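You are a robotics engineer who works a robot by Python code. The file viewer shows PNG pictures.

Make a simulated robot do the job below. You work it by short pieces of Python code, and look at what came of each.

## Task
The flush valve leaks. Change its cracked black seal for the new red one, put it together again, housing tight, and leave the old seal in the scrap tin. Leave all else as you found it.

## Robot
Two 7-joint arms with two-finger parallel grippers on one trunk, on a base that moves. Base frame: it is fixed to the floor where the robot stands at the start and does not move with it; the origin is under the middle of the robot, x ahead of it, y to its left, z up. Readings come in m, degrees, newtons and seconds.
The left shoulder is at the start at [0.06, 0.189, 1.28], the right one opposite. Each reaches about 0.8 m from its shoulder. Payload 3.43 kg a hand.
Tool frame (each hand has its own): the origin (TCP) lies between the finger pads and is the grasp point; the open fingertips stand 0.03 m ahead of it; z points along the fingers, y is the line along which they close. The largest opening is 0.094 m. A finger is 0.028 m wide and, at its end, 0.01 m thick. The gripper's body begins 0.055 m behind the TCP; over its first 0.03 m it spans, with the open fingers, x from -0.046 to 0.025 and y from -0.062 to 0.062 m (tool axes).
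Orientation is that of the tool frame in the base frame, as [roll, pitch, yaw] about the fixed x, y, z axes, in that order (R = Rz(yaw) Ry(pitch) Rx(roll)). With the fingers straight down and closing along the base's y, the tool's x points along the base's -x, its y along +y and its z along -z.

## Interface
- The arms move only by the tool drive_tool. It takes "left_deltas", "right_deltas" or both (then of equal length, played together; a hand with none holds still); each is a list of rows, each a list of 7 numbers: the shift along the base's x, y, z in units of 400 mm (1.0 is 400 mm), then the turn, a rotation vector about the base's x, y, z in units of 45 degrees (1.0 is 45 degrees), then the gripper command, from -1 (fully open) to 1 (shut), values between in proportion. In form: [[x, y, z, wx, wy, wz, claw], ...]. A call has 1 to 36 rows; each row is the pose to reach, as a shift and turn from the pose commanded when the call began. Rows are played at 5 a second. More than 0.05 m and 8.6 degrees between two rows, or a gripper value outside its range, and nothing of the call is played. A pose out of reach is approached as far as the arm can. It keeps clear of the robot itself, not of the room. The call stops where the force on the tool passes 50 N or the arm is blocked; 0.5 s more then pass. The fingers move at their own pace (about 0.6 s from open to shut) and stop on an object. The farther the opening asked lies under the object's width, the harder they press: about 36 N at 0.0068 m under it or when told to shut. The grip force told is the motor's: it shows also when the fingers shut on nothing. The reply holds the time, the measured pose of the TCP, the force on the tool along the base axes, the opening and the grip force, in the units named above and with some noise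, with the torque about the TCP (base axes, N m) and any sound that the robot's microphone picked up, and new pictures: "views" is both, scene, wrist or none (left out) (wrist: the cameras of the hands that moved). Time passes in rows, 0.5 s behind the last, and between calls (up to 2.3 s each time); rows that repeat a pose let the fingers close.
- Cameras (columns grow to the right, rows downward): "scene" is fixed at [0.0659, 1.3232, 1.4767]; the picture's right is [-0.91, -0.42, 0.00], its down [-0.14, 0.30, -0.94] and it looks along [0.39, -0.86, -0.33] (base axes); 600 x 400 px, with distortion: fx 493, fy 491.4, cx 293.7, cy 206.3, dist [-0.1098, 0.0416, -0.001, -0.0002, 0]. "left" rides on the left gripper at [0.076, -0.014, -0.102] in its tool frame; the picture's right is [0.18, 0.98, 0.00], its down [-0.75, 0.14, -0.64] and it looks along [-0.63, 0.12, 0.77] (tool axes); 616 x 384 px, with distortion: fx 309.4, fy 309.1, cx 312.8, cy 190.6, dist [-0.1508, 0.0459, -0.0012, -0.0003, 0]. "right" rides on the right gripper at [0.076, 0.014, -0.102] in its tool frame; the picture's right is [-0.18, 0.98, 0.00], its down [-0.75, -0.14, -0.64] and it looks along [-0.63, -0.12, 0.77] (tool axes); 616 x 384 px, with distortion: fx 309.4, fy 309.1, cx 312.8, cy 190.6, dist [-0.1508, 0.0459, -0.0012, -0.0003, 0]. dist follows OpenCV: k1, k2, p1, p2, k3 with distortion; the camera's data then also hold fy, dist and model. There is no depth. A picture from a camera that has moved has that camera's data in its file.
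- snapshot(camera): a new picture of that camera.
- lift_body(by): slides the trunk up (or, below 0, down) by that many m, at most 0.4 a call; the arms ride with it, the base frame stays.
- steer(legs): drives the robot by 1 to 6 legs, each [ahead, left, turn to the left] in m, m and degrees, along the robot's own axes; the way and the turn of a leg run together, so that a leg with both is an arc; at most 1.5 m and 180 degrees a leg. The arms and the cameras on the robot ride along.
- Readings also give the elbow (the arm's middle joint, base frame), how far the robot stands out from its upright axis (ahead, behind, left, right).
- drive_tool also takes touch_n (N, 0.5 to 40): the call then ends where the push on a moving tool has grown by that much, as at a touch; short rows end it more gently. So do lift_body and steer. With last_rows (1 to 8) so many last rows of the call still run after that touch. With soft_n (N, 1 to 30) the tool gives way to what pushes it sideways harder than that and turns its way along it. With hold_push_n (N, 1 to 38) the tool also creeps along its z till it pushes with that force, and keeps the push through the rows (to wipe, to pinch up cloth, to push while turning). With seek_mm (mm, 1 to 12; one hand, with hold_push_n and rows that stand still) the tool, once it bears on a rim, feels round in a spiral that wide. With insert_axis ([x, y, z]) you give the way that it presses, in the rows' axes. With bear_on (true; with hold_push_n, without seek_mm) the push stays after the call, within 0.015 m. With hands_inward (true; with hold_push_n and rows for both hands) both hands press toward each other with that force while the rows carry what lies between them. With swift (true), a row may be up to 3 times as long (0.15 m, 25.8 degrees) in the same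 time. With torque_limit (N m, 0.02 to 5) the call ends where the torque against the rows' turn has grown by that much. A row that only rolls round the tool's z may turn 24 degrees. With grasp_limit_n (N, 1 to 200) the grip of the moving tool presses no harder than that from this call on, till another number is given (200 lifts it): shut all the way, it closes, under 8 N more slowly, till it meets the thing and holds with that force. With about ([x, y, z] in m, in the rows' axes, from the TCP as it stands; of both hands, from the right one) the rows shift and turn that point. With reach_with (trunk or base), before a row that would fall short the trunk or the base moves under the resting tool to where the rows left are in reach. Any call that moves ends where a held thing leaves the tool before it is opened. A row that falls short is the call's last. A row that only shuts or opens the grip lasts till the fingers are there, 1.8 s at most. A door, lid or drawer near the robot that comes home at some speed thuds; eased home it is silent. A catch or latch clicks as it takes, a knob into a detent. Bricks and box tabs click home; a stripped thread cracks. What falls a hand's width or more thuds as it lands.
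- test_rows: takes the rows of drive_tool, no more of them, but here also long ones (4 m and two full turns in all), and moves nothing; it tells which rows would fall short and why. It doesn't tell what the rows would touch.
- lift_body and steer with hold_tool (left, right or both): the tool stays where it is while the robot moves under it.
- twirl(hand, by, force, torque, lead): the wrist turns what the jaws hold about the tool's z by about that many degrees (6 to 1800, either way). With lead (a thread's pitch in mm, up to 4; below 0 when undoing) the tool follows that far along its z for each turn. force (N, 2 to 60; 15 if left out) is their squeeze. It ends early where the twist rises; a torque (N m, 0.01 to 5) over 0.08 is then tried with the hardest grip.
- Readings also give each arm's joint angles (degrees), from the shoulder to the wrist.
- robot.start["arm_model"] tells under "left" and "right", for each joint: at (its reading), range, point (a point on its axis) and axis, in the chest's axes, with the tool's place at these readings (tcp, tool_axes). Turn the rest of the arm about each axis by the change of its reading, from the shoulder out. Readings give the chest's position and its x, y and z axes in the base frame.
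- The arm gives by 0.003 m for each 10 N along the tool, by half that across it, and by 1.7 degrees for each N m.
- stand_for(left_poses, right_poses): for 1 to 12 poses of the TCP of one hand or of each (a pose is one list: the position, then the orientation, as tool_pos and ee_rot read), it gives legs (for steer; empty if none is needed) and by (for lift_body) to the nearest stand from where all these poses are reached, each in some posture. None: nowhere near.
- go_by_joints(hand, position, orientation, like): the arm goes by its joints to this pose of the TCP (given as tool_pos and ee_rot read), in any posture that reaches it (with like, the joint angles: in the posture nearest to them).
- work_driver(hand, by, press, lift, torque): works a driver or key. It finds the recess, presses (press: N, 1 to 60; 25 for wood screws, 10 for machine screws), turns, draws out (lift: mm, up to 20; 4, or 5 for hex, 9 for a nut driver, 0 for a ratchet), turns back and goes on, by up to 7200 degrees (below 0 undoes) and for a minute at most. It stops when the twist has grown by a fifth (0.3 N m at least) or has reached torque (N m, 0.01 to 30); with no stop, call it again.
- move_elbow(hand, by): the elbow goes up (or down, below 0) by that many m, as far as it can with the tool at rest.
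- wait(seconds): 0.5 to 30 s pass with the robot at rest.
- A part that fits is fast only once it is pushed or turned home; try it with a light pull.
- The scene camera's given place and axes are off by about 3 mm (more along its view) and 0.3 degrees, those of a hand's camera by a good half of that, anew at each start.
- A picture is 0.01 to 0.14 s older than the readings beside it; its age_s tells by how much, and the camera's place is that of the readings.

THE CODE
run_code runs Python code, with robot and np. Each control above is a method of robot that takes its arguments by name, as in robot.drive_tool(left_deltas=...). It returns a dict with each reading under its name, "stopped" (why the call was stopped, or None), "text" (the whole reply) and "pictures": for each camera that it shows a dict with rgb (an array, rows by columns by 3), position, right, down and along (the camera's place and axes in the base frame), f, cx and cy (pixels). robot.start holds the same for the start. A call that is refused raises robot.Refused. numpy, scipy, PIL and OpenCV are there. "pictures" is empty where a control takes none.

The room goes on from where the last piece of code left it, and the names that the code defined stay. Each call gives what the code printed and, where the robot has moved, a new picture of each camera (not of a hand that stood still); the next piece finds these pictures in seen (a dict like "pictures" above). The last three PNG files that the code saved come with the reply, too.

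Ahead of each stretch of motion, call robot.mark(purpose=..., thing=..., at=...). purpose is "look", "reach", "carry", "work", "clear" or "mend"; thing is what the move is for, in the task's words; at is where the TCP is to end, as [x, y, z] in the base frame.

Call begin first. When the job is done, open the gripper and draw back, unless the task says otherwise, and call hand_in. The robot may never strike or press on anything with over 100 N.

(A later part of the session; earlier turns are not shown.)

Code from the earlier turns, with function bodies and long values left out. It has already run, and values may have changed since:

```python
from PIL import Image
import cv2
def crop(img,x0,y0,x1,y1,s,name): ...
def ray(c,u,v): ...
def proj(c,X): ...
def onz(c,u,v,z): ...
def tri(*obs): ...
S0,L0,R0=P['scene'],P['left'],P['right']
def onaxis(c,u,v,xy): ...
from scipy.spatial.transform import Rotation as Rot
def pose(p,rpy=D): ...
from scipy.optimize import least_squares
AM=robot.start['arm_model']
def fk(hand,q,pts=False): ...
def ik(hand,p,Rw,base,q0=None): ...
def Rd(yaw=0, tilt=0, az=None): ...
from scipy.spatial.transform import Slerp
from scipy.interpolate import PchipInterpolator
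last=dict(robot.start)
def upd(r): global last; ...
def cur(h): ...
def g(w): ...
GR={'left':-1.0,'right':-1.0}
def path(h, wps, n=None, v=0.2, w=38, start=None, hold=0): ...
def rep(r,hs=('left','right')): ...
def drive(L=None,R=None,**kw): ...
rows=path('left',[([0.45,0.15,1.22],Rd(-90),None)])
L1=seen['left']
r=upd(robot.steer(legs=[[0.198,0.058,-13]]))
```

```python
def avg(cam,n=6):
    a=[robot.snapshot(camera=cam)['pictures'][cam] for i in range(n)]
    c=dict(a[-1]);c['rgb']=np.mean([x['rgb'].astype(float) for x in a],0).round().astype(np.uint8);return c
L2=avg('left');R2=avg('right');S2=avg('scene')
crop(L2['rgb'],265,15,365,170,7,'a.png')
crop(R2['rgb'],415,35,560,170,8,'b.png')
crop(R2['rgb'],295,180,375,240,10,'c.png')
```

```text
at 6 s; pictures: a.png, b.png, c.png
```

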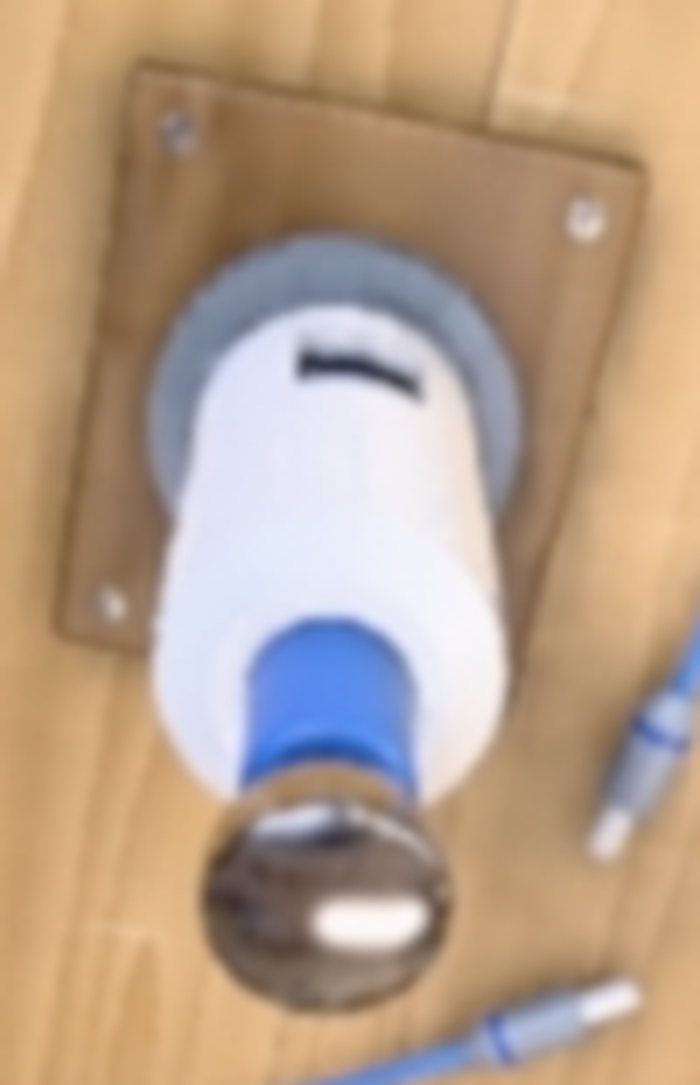

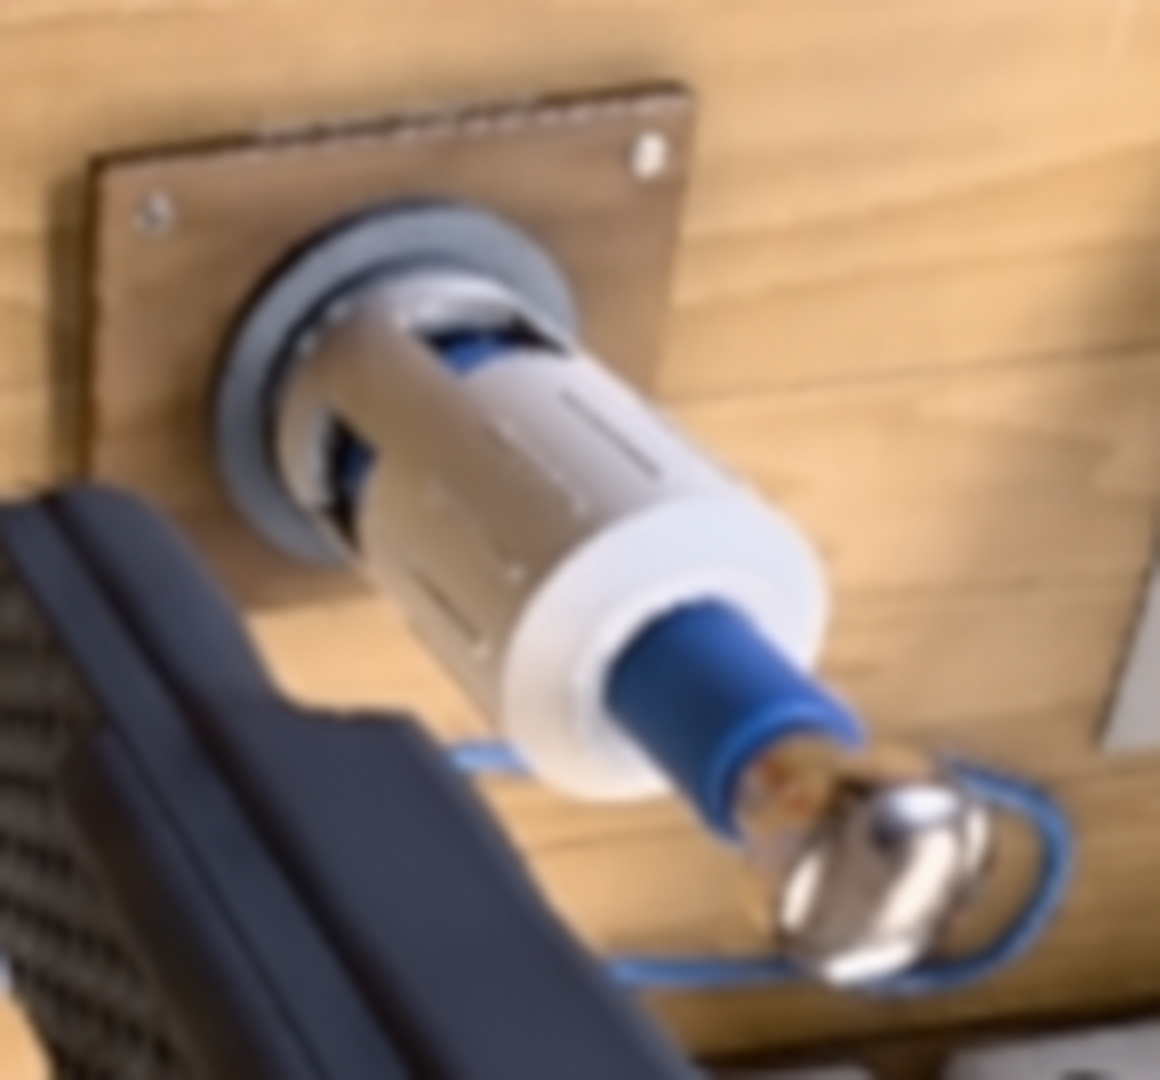

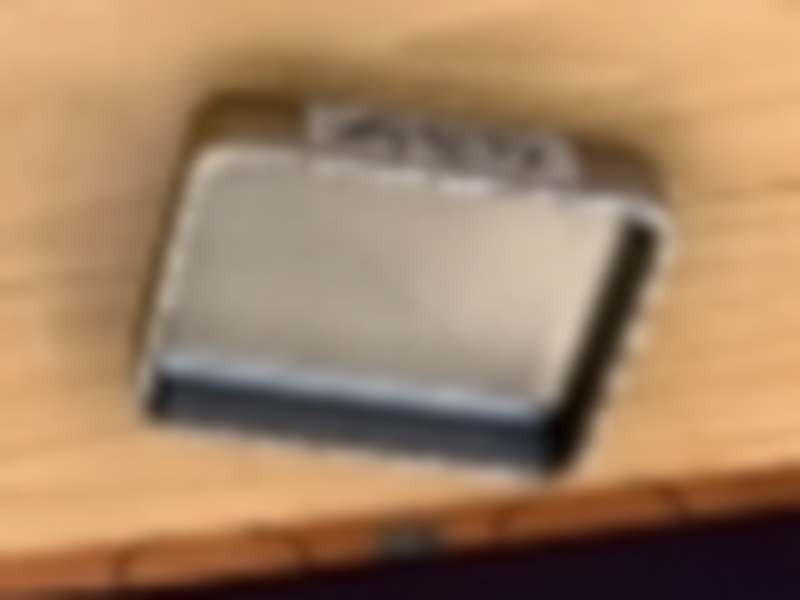

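```python
def cp(x0,y0,s): return lambda X,Y:(x0+X/s-.5,y0+Y/s-.5)
a=cp(265,15,7);b=cp(415,35,8);c1=cp(290,70,6);t=cp(295,180,10)
s1=tri((L2,*a(178,132)),(R2,*b(650,155)),(L1,*c1(775,197)));print(s1)
s2=tri((L2,*a(586,218)),(L1,*c1(1010,322)));print(s2)
s3=tri((L2,*a(110,604)),(R2,*b(153,212)),(L1,*c1(572,493)));print(s3)
print('centre',(s2[0]+s3[0])/2)
print('knob',tri((L2,*a(327,890)),(R2,*b(880,865))),tri((L2,*a(327,890)),(R2,*b(880,865)),(S0,295.5,179.5)))
print('housing top',tri((L2,*a(331,665)),(R2,*b(664,645))))
print('tin',[onz(R2,*t(*p),0.865) for p in [(195,142),(680,205),(570,485),(132,420)]])
def overlay(c,box,s,circs,name,pts=()):
    x0,y0,x1,y1=box
    im=np.array(Image.fromarray(np.asarray(c['rgb'])[y0:y1,x0:x1]).resize(((x1-x0)*s,(y1-y0)*s),Image.BICUBIC))
    th=np.linspace(0,2*np.pi,60,endpoint=False)
    for (x,y,z,r) in circs:
        uv=proj(c,np.c_[x+r*np.cos(th),y+r*np.sin(th),np.full_like(th,z)])
        for u,v in uv: cv2.circle(im,(int((u-x0+.5)*s),int((v-y0+.5)*s)),1,(0,255,0),-1)
    for p in pts:
        u,v=proj(c,p)[0];cv2.circle(im,(int((u-x0+.5)*s),int((v-y0+.5)*s)),3,(255,0,255),-1)
    Image.fromarray(im).save(name);return im
def fitc(obs,x0):
    # obs: list of (cam,[(u,v)...]); fits x,y,z,r
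    def f(p):
        return np.array([np.linalg.norm(onz(c,u,v,p[2])[:2]-p[:2])-p[3] for c,uv in obs for u,v in uv])*1000
    s=least_squares(f,x0,x_scale=.001);return s.x,np.abs(s.fun).max().round(2)
print('base ring',fitc([(L2,[a(*p) for p in [(146,420),(170,325),(240,255),(335,231),(430,255),(500,330),(523,420),(510,490),(165,500)]]),(R2,[b(*p) for p in [(216,430),(245,330),(320,245),(430,205),(520,232),(572,310),(240,510),(310,560)]])],[.666,0,.86,.04]))
print('housing top',fitc([(L2,[a(*p) for p in [(153,660),(175,745),(235,802),(430,802),(490,745),(509,665)]]),(R2,[b(*p) for p in [(503,720),(530,625),(620,530),(720,495),(800,530),(828,600),(540,782),(610,800)]])],[.666,0,.99,.03]))
```

```text
(array([0.6419, 0.0587, 0.8536]), [0.0022, 0.002, 0.0002])
(array([0.7271, 0.0362, 0.8501]), [0.0003, 0.0003])
(array([ 0.6173, -0.0446,  0.8517]), [0.0024, 0.0029, 0.0007])
centre [ 0.6722 -0.0042  0.8509]
knob (array([ 0.6714, -0.002 ,  1.0566]), [0.0012, 0.0012]) (array([ 0.6703, -0.0025,  1.0571]), [0.002, 0.001, 0.0016])
housing top (array([ 0.6714, -0.002 ,  0.9822]), [0.0016, 0.0016])
tin [array([ 0.7895, -0.3378,  0.865 ]), array([ 0.8485, -0.2483,  0.865 ]), array([ 0.9226, -0.2993,  0.865 ]), array([ 0.8608, -0.3849,  0.865 ])]
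base ring (array([ 0.6718, -0.0023,  0.859 ,  0.0405]), np.float64(2.06))
housing top (array([ 0.6719, -0.0019,  0.9846,  0.0302]), np.float64(2.18))
at 6 s; pictures: none, as the robot has not moved
```

```python
AX=np.array([0.6712,-0.002])
YK=-103
rows=path('left',[([AX[0],AX[1]+0.012,1.17],Rd(YK),None),([AX[0],AX[1],1.112],Rd(YK),g(0.06))],v=0.13)
robot.mark(purpose='reach',thing='flush valve knob',at=[AX[0],AX[1],1.072])
r=drive(L=rows)
L3=avg('left');print(L3['position'])
overlay(L3,(200,0,440,230),5,[(AX[0],AX[1],1.057,0.0175),(AX[0],AX[1],0.9846,0.03),(AX[0],AX[1],0.859,0.0405),(AX[0],AX[1],1.032,0.013)],'a.png');
```

```text
t 7.8 stopped: None
  left [0.667, -0.0015, 1.1125] [179.9, 0.2, 77.1] F [-0.2, 0.5, 0.2] T [0.01, -0.02, -0.02] gap 0.0598 gf 0.0 q [-16.6, 31.7, 11.2, 98.2, 0.2, 38.8, -73.4]
  chest [0.2058, 0.0345, 1.2786] ["left joints allow a turn about the tool's z of: [100.0, -240.0]"]
[0.6695 0.0766 1.2143]
at 8 s; pictures: scene, left, a.png
```

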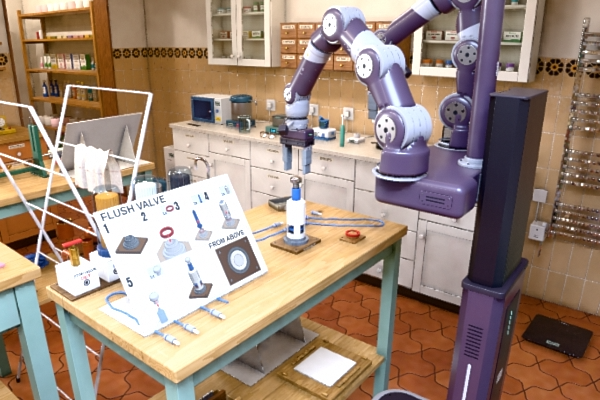

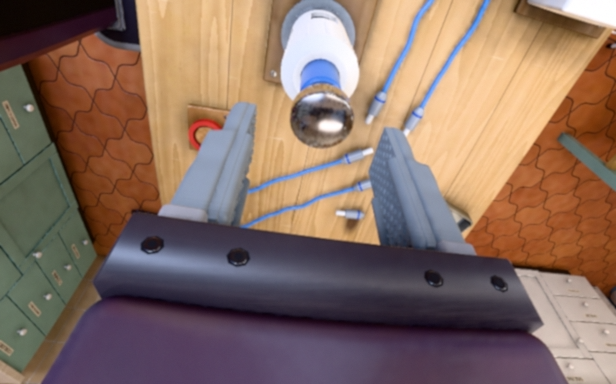

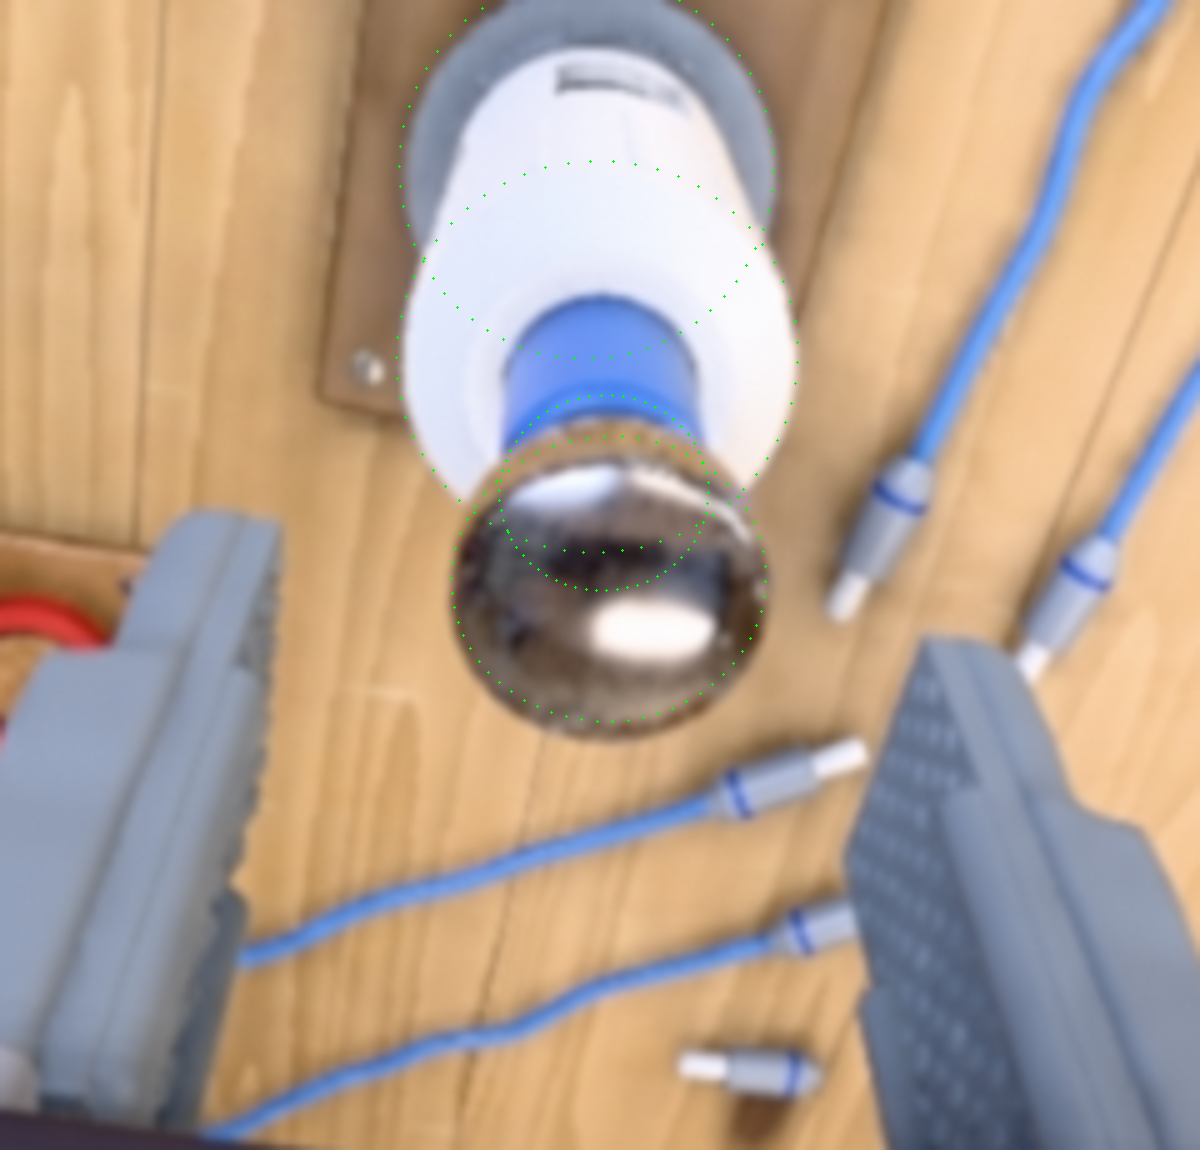

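```python
OFF={'left':np.array([0.076,-0.014,-0.102]),'right':np.array([0.076,0.014,-0.102])}
def camR(c): return np.array([c['right'],c['down'],c['along']]).T
RT={'left':Rd(0).T@camR(L0),'right':Rd(0).T@camR(R0)}
print(RT['left'].T)
def tcp_from(c,h):
    R=camR(c)@RT[h].T
    return c['position']-R@OFF[h],Rot.from_matrix(R).as_euler('xyz',degrees=True)
for c in (L0,L1,L2,L3): print(tcp_from(c,'left'))
for c in (R0,R2): print(tcp_from(c,'right'))
r=upd(robot.wait(seconds=0.5));rep(r)
print(tcp_from(robot.snapshot(camera='left')['pictures']['left'],'left'))
# finger corners in the tool frame
def totool(c,h,u,v,z):
    p,e=tcp_from(c,h);R=Rot.from_euler('xyz',e,degrees=True).as_matrix()
    o,d=ray(c,u,v);o=R.T@(o-p);d=R.T@d
    return o+d*(z-o[2])/d[2]
a=cp(200,0,5)
print(totool(L3,'left',*a(283,521),0.03),totool(L3,'left',*a(922,636),0.03))
```

```text
[[ 0.1824  0.9832 -0.0008]
 [-0.7548  0.1395 -0.6409]
 [-0.63    0.1175  0.7676]]
(array([0.3775, 0.1648, 1.2418]), array([180.,   0., 180.]))
(array([0.4477, 0.1499, 1.2212]), array([-179.9897,   -0.1693,   90.2259]))
(array([0.6775, 0.0781, 1.2202]), array([-179.8306,    0.0055,   77.0531]))
(array([ 0.6662, -0.0009,  1.1125]), array([179.9229,   0.1517,  77.0942]))
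(array([ 0.308 , -0.1672,  1.267 ]), array([180.,   0., 180.]))
(array([ 0.4689, -0.1985,  1.2659]), array([179.9785,  -0.2767, 166.8919]))
t 8.3 stopped: None
  left [0.6675, -0.0015, 1.1126] [179.9, 0.2, 77.1] F [0.2, 0.8, -0.1] T [0.01, 0.01, 0.0] gap 0.0598 gf 0.1 q [-16.6, 31.7, 11.2, 98.2, 0.2, 38.7, -73.4]
  right [0.4668, -0.1975, 1.2672] [-180.0, 0.0, 166.9] F [0.1, -0.6, 0.0] T [0.03, 0.02, -0.01] gap 0.0938 gf 0.0 q [-5.0, -5.8, 1.4, 129.4, 0.0, 55.1, 5.0]
  chest [0.206, 0.0344, 1.2786] []
(array([ 0.6668, -0.0009,  1.1126]), array([179.8893,   0.1823,  77.1028]))
[ 0.0137 -0.0286  0.03  ] [0.0131 0.0325 0.03  ]
at 8 s; pictures: scene
```

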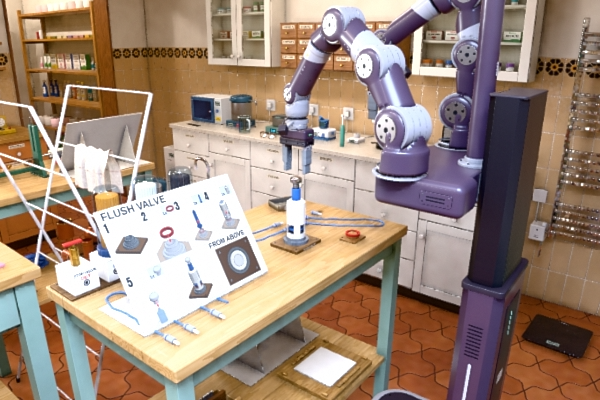

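```python
AX=np.array([0.670,-0.002])
rows=path('left',[([AX[0],AX[1],1.072],Rd(YK),g(0.05))],v=0.06)
rows+= [rows[-1][:6]+[1.0]]*3
robot.mark(purpose='reach',thing='flush valve knob',at=[AX[0],AX[1],1.072])
r=drive(L=rows,grasp_limit_n=25)
crop(r['pictures']['left']['rgb'] if 'left' in r['pictures'] else robot.snapshot(camera='left')['pictures']['left']['rgb'],200,0,440,230,4,'a.png')
crop(avg('scene')['rgb'],255,130,335,260,8,'b.png')
```

```text
t 10.8 stopped: None
  left [0.67, -0.0043, 1.0714] [-179.8, -0.4, 77.0] F [-0.2, 0.3, 0.5] T [0.0, -0.01, -0.01] gap 0.0345 gf 22.2 q [-16.7, 36.7, 13.3, 95.9, -0.4, 34.4, -72.8]
  chest [0.2059, 0.0344, 1.2786] ["left joints allow a turn about the tool's z of: [100.0, -240.0]"]
at 11 s; pictures: scene, left, a.png, b.png
```

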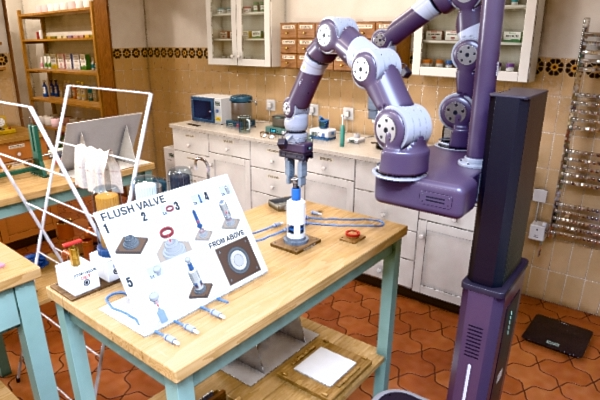

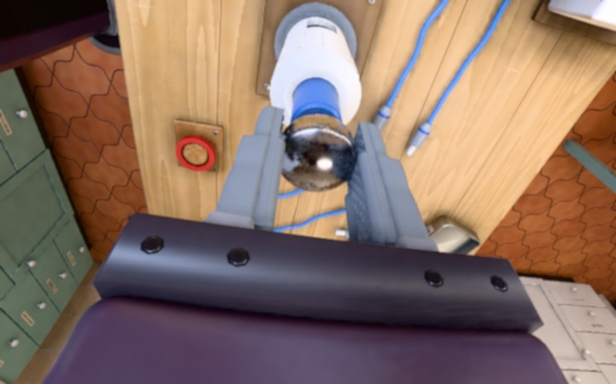

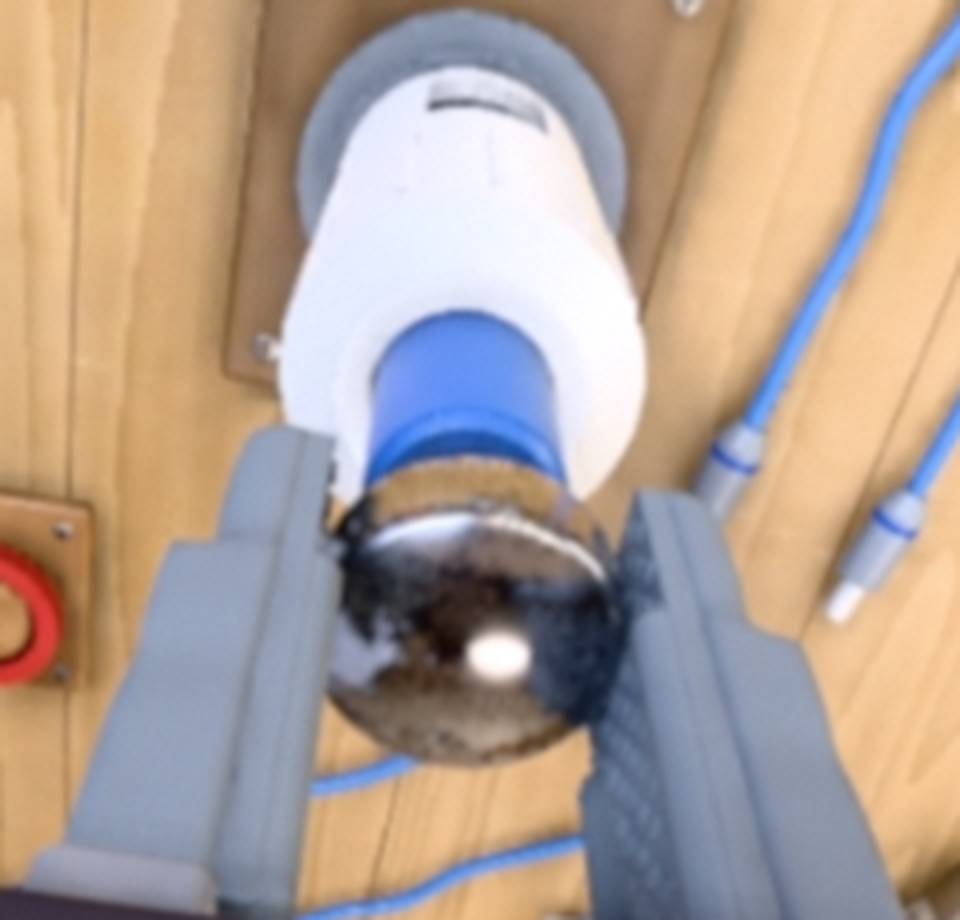

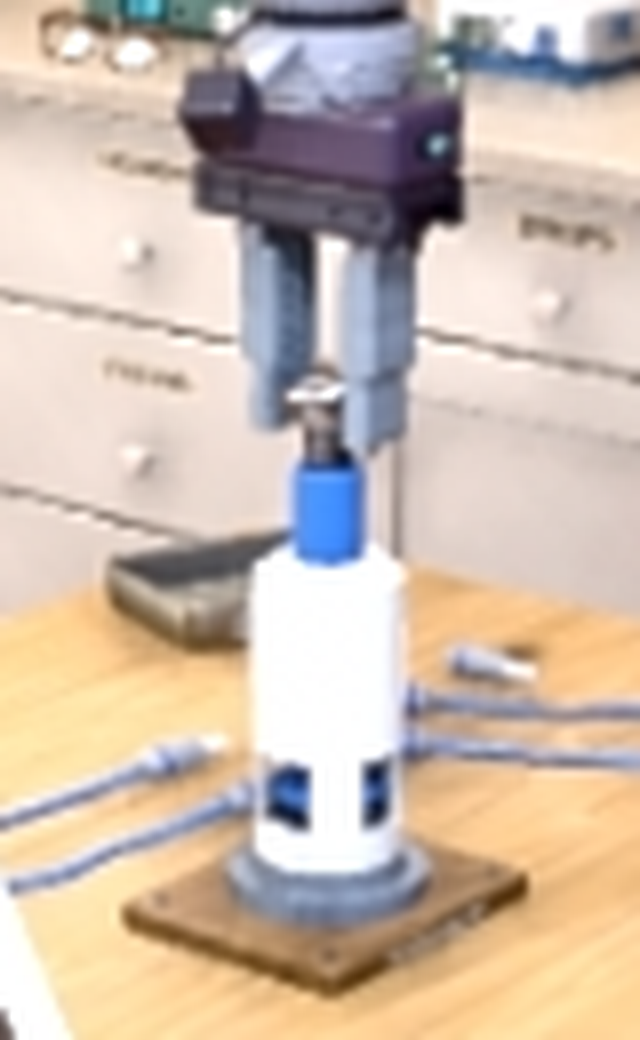

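```python
KN0=cur('left')
robot.mark(purpose='work',thing='flush valve knob',at=[0.670,-0.004,1.09])
rows=[[0,0,0.003*i/0.4,0,0,0,1.0] for i in range(1,7)]
r=drive(L=rows,touch_n=18)
crop(avg('left')['rgb'],200,0,440,230,4,'a.png')
crop(avg('scene')['rgb'],255,130,335,260,8,'b.png')
```

```text
t 12.7 stopped: None
  left [0.67, -0.0029, 1.0888] [-179.7, -0.4, 77.0] F [0.7, 0.2, -0.3] T [-0.02, -0.05, -0.01] gap 0.0327 gf 21.0 q [-16.7, 34.7, 12.5, 96.4, -0.4, 36.7, -72.8]
  chest [0.2061, 0.0344, 1.2786] ["left joints allow a turn about the tool's z of: [100.0, -240.0]"]
at 13 s; pictures: scene, left, a.png, b.png
```

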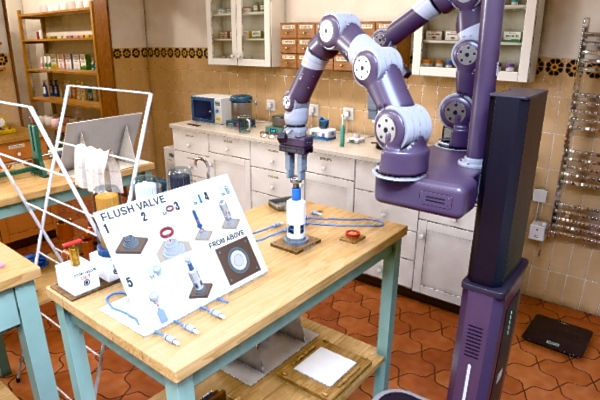

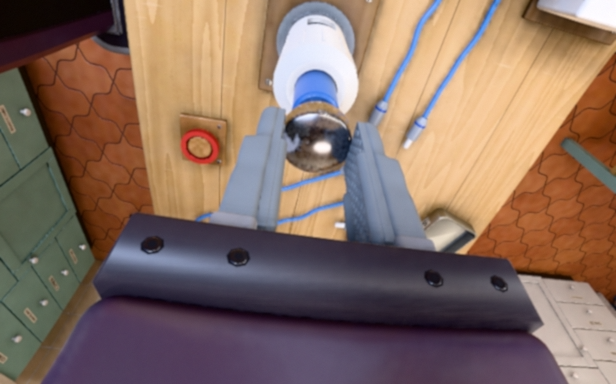

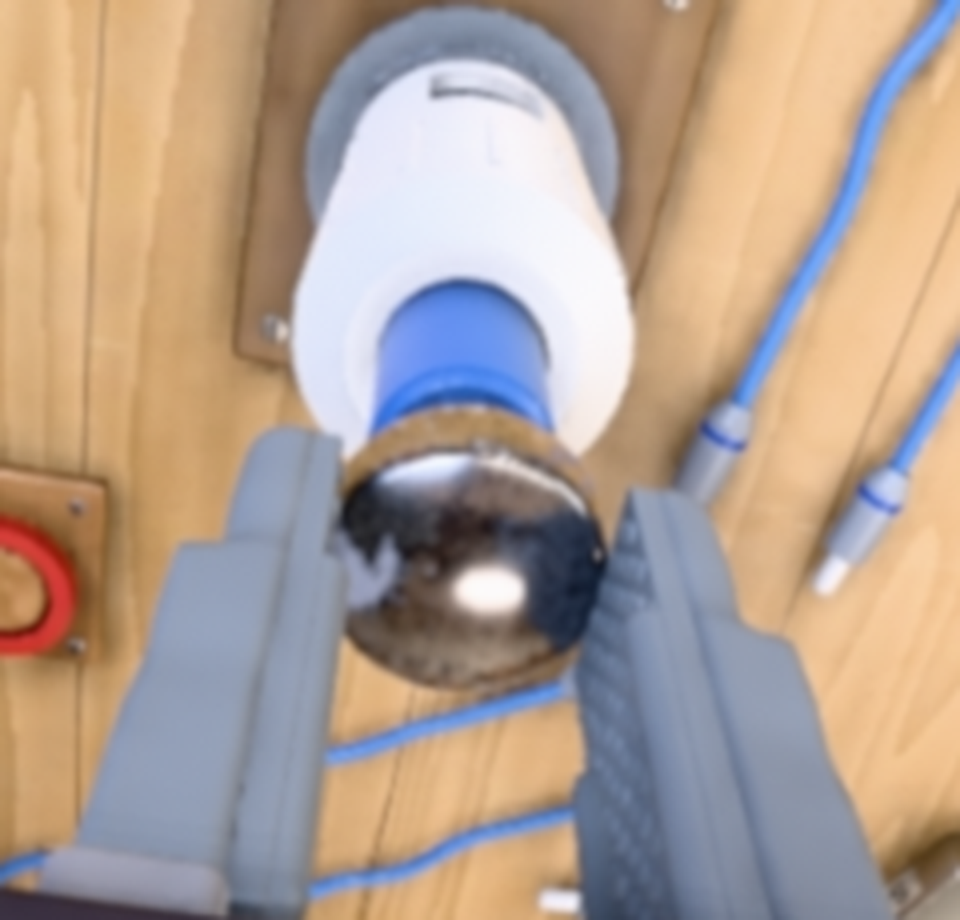

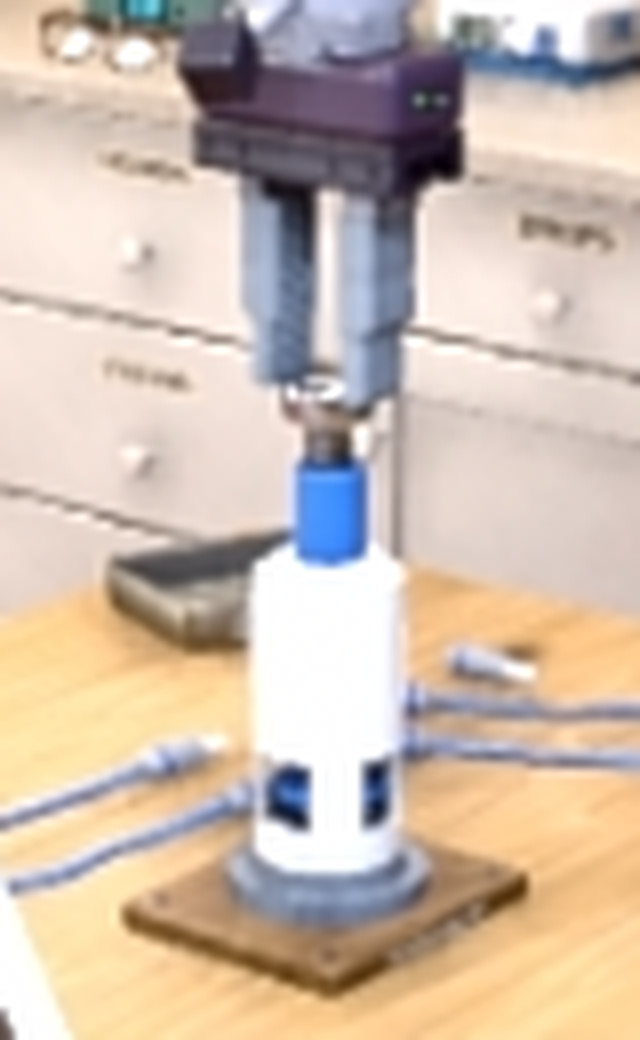

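```python
robot.mark(purpose='mend',thing='flush valve knob',at=[0.670,-0.002,1.069])
p,R=cur('left')
rows=[[0,0,0,0,0,0,g(0.045)]]
GR['left']=g(0.045)
rows+=path('left',[([0.670,-0.002,1.069],Rd(YK),g(0.045))],v=0.05)
rows+= [rows[-1][:6]+[1.0]]*3
r=drive(L=rows,grasp_limit_n=200)
KN0=cur('left')
robot.mark(purpose='work',thing='flush valve knob',at=[0.670,-0.002,1.075])
rows=[[0,0,z/0.4,0,0,0,1.0] for z in (0.002,0.004,0.006,0.006,0.006)]
r=drive(L=rows)
crop(avg('left')['rgb'],200,0,440,230,4,'a.png')
crop(avg('scene')['rgb'],255,130,335,260,8,'b.png')
```

```text
t 15.0 stopped: None
  left [0.6696, -0.0017, 1.0706] [179.9, 0.3, 76.9] F [0.2, -0.8, 0.1] T [0.0, -0.02, -0.02] gap 0.0338 gf 35.9 q [-16.3, 36.3, 13.9, 96.3, 0.3, 33.3, -73.7]
  chest [0.206, 0.0344, 1.2786] ["left joints allow a turn about the tool's z of: [100.0, -240.0]"]
t 16.3 stopped: None
  left [0.6709, -0.0019, 1.0753] [179.9, 0.3, 76.9] F [0.3, 0.2, -0.1] T [0.03, -0.01, -0.03] gap 0.0338 gf 36.2 q [-16.4, 35.7, 13.5, 96.4, 0.3, 34.2, -73.7]
  chest [0.206, 0.0345, 1.2786] ["left joints allow a turn about the tool's z of: [100.0, -240.0]"]
at 16 s; pictures: scene, left, a.png, b.png
```

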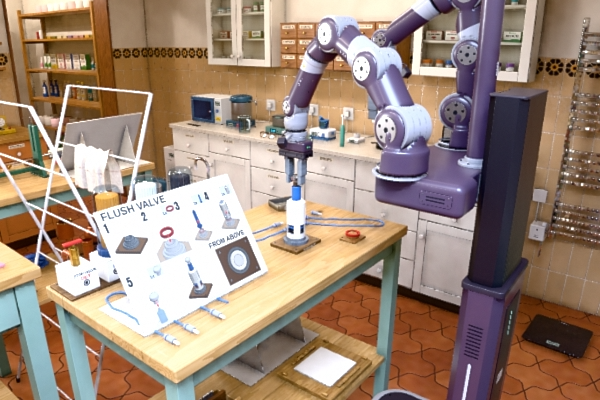

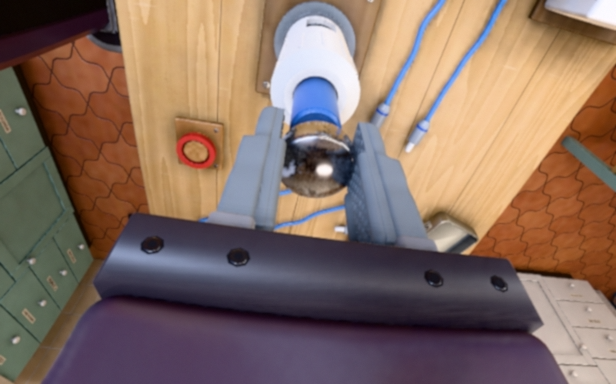

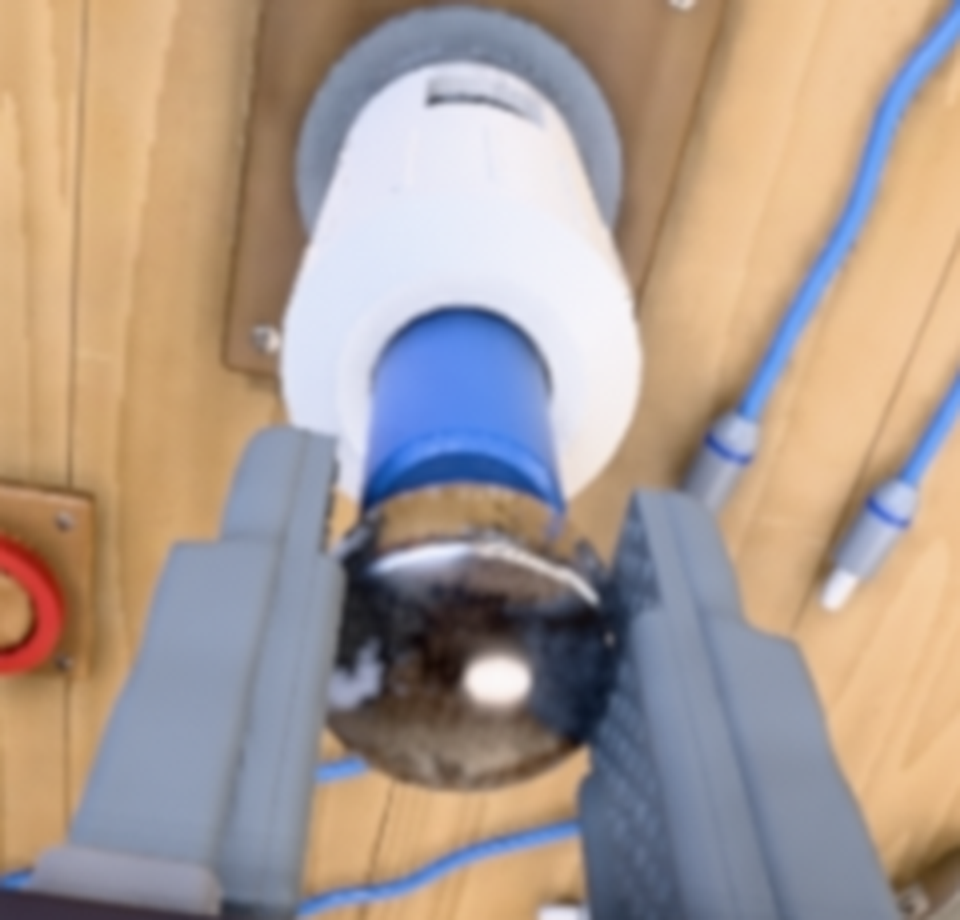

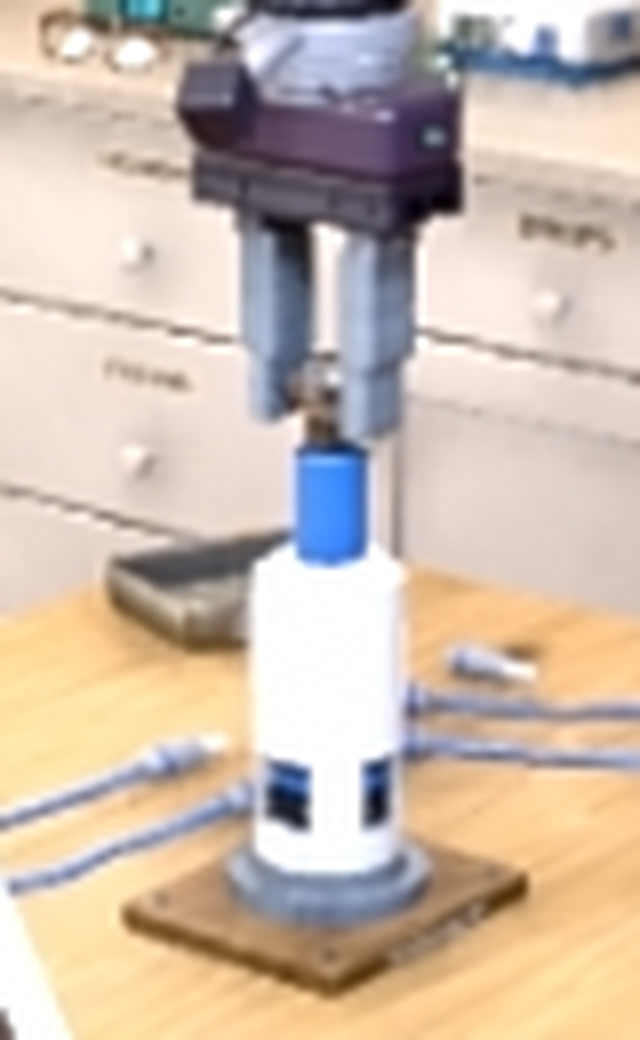

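```python
robot.mark(purpose='work',thing='flush valve knob',at=[0.670,-0.002,1.085])
rows=[[0,0,z/0.4,0,0,0,1.0] for z in (0.002,0.004,0.006,0.008,0.008,0.008)]
r=drive(L=rows,touch_n=25)
crop(avg('left')['rgb'],200,0,440,230,4,'a.png')
crop(avg('scene')['rgb'],255,130,335,260,8,'b.png')
```

```text
t 17.7 stopped: None
  left [0.6711, -0.0017, 1.0841] [180.0, 0.3, 76.9] F [0.5, 0.3, -0.6] T [0.03, 0.0, 0.0] gap 0.0338 gf 36.1 q [-16.3, 34.8, 13.1, 96.5, 0.3, 35.4, -73.8]
  chest [0.206, 0.0344, 1.2786] ["left joints allow a turn about the tool's z of: [100.0, -240.0]"]
at 18 s; pictures: scene, left, a.png, b.png
```

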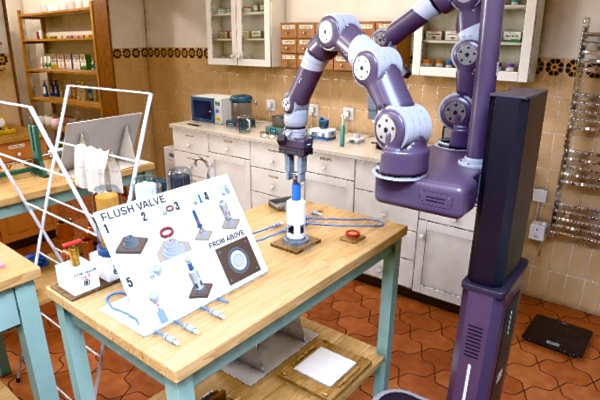

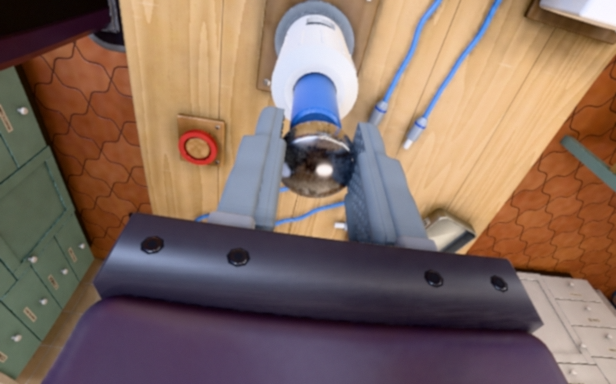

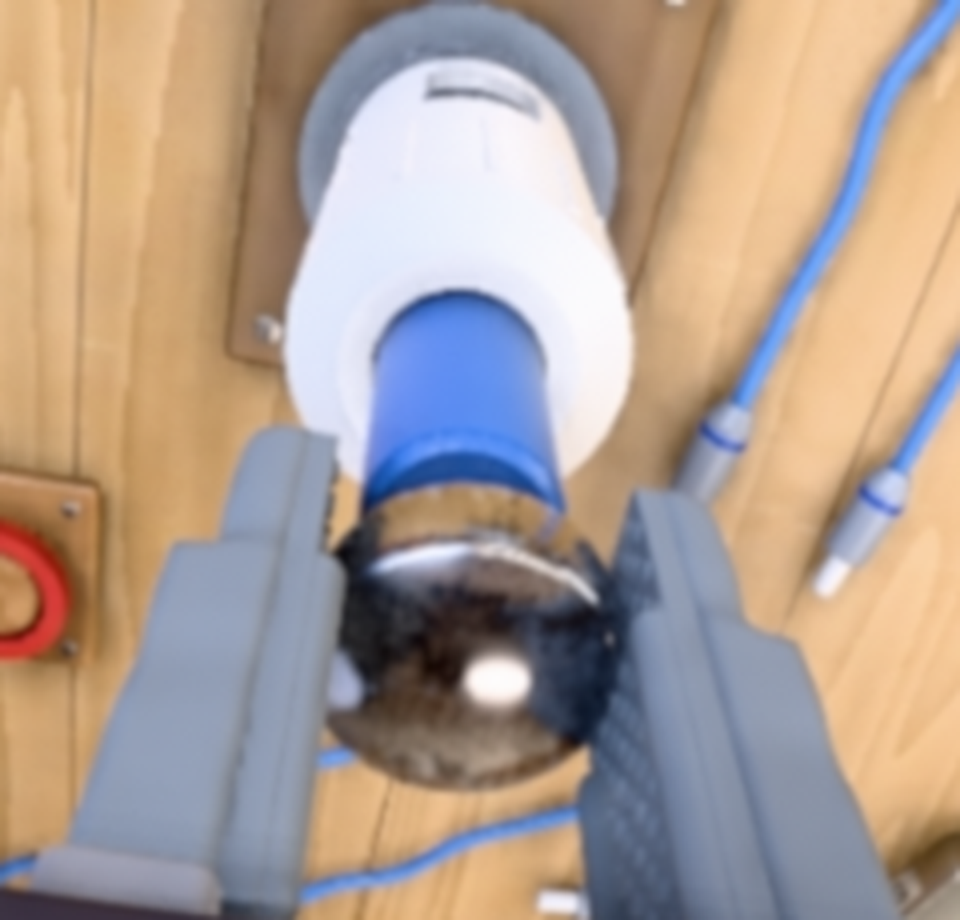

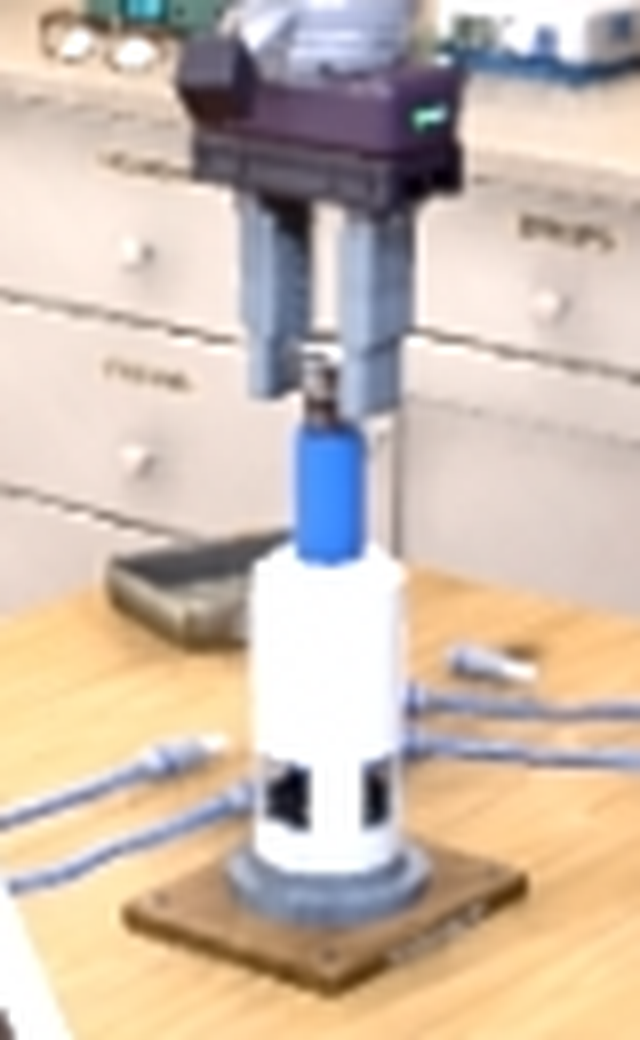

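```python
robot.mark(purpose='work',thing='flush valve knob',at=[0.670,-0.002,1.11])
rows=[[0,0,z/0.4,0,0,0,1.0] for z in np.arange(1,8)*0.004]
r=drive(L=rows,touch_n=5)
crop(avg('left')['rgb'],200,0,440,230,4,'a.png')
crop(avg('scene')['rgb'],255,130,335,260,8,'b.png')
```

```text
t 19.5 stopped: None
  left [0.6719, -0.0017, 1.1116] [179.9, 0.3, 76.9] F [-0.2, -0.7, -0.8] T [0.01, 0.02, 0.02] gap 0.0338 gf 35.9 q [-16.2, 32.1, 11.6, 96.8, 0.3, 39.4, -73.8]
  chest [0.2058, 0.0345, 1.2786] ["left joints allow a turn about the tool's z of: [100.0, -240.0]"]
at 20 s; pictures: scene, left, a.png, b.png
```

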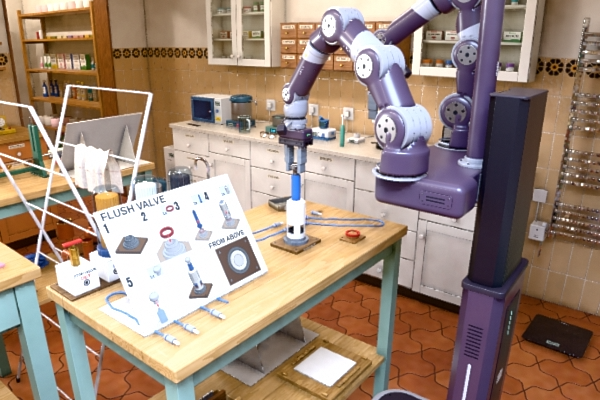

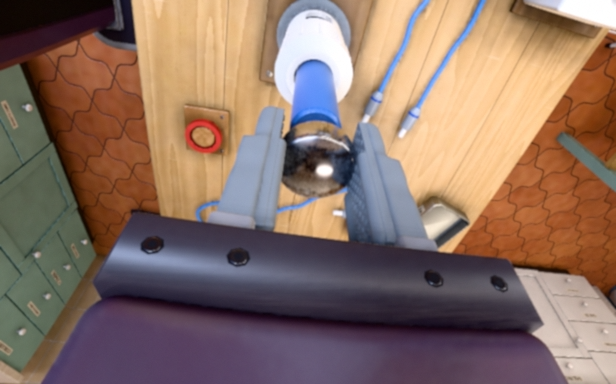

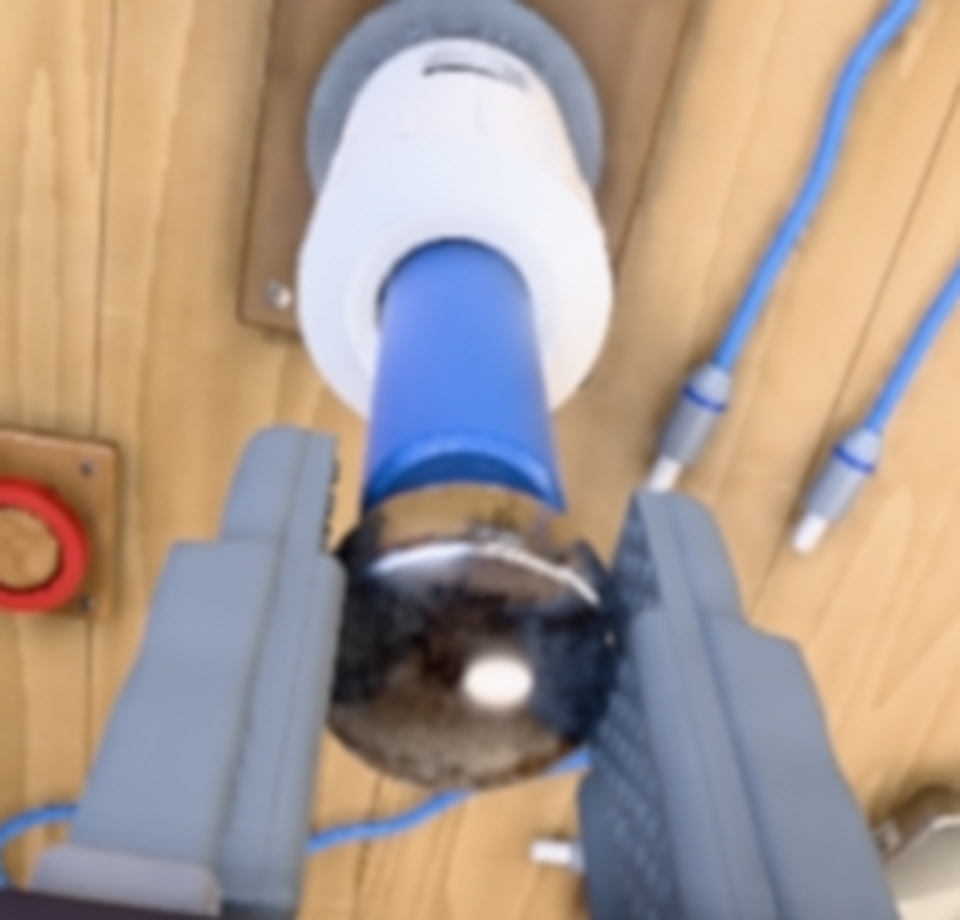

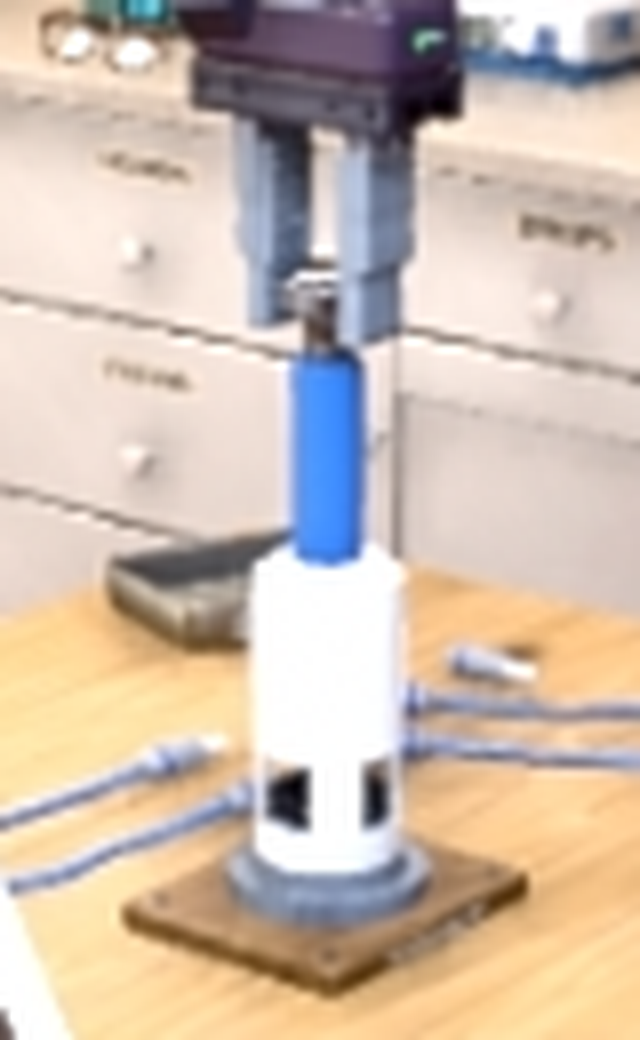

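```python
BASE=(0.206,0.0344,-13.05,1.2786)
AZ=22
dirv=np.array([np.cos(np.radians(AZ)),np.sin(np.radians(AZ)),0])
Rs=Rd(AZ,80);zt=Rs[:,2];print(zt)
Pg=np.array([AX[0],AX[1],1.031])-0.012*zt
Ppre=Pg-0.055*zt
for p in (Pg,Ppre): print(p,ik('right',p,Rs,BASE,q0=np.array([-30,30,60,100,0,-80,0.])))
rowsR=path('right',[([0.545,-0.10,1.14],Rd(8,42),None),(Ppre,Rs,g(0.06))],v=0.16,w=32)
print(len(rowsR),robot.test_rows(right_deltas=rowsR)['text'])
```

```text
[ 0.9131  0.3689 -0.1736]
[ 0.659  -0.0064  1.0331] (array([-31.,  41.,  58.,  87.,  -4., -85.,  -0.]), 0.0)
[ 0.6088 -0.0267  1.0426] (array([-30.,  35.,  65.,  94.,  -5., -94.,  -1.]), 0.0)
15 right hand would fall short: row 7, 8, 9, 10, 11, 12, 13, 14, 15 (row 7: joint 2, 5 at its end (1 is at the shoulder); short by 0.004 m and 1.0 degrees; another posture of the arm reaches the last pose; with reach_with the robot looks for a place from which the rows are in reach)
at 20 s; pictures: scene
```

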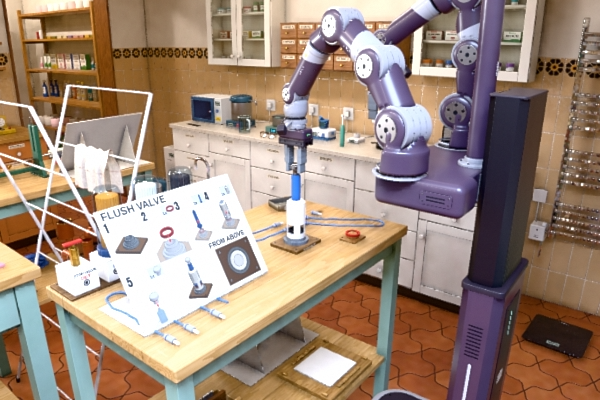

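```python
def w_fk(h,q,base=None):
    bx,by,hd,cz=base or BASE
    Rb=Rot.from_euler('z',hd,degrees=True).as_matrix();X,R=fk(h,q)
    return Rb@X+[bx,by,cz],Rb@R
sh={'right':w_fk('right',AM['right']['at'])[0]*0,'left':0}
Rb=Rot.from_euler('z',BASE[2],degrees=True).as_matrix()
SH={h:Rb@np.array(AM[h]['point'][1])+[BASE[0],BASE[1],BASE[3]] for h in('left','right')}
print(SH)
def az(h,p): return np.degrees(np.arctan2(p[1]-SH[h][1],p[0]-SH[h][0]))
AZ=az('right',AX);print(AZ)
Rs=Rd(AZ,80);zt=Rs[:,2]
Pg=np.array([AX[0],AX[1],1.031])-0.012*zt
Ppre=Pg-0.055*zt
m1=np.array([0.535,-0.125,1.17]);m2=np.array([0.59,-0.06,1.085])
rowsR=path('right',[(m1,Rd(az('right',m1),30),None),(m2,Rd(az('right',m2),60),None),(Ppre,Rs,g(0.06))],v=0.16,w=32)
print(len(rowsR),robot.test_rows(right_deltas=rowsR)['text'])
rowsL=path('left',[([AX[0],AX[1],1.0856],Rd(YK),None)],n=len(rowsR))
print(robot.test_rows(left_deltas=rowsL,right_deltas=rowsR)['text'])
```

```text
{'left': array([0.3062, 0.2051, 1.279 ]), 'right': array([ 0.2209, -0.1629,  1.279 ])}
19.709372572560486
16 every row is in reach
every row is in reach
at 20 s; pictures: scene
```

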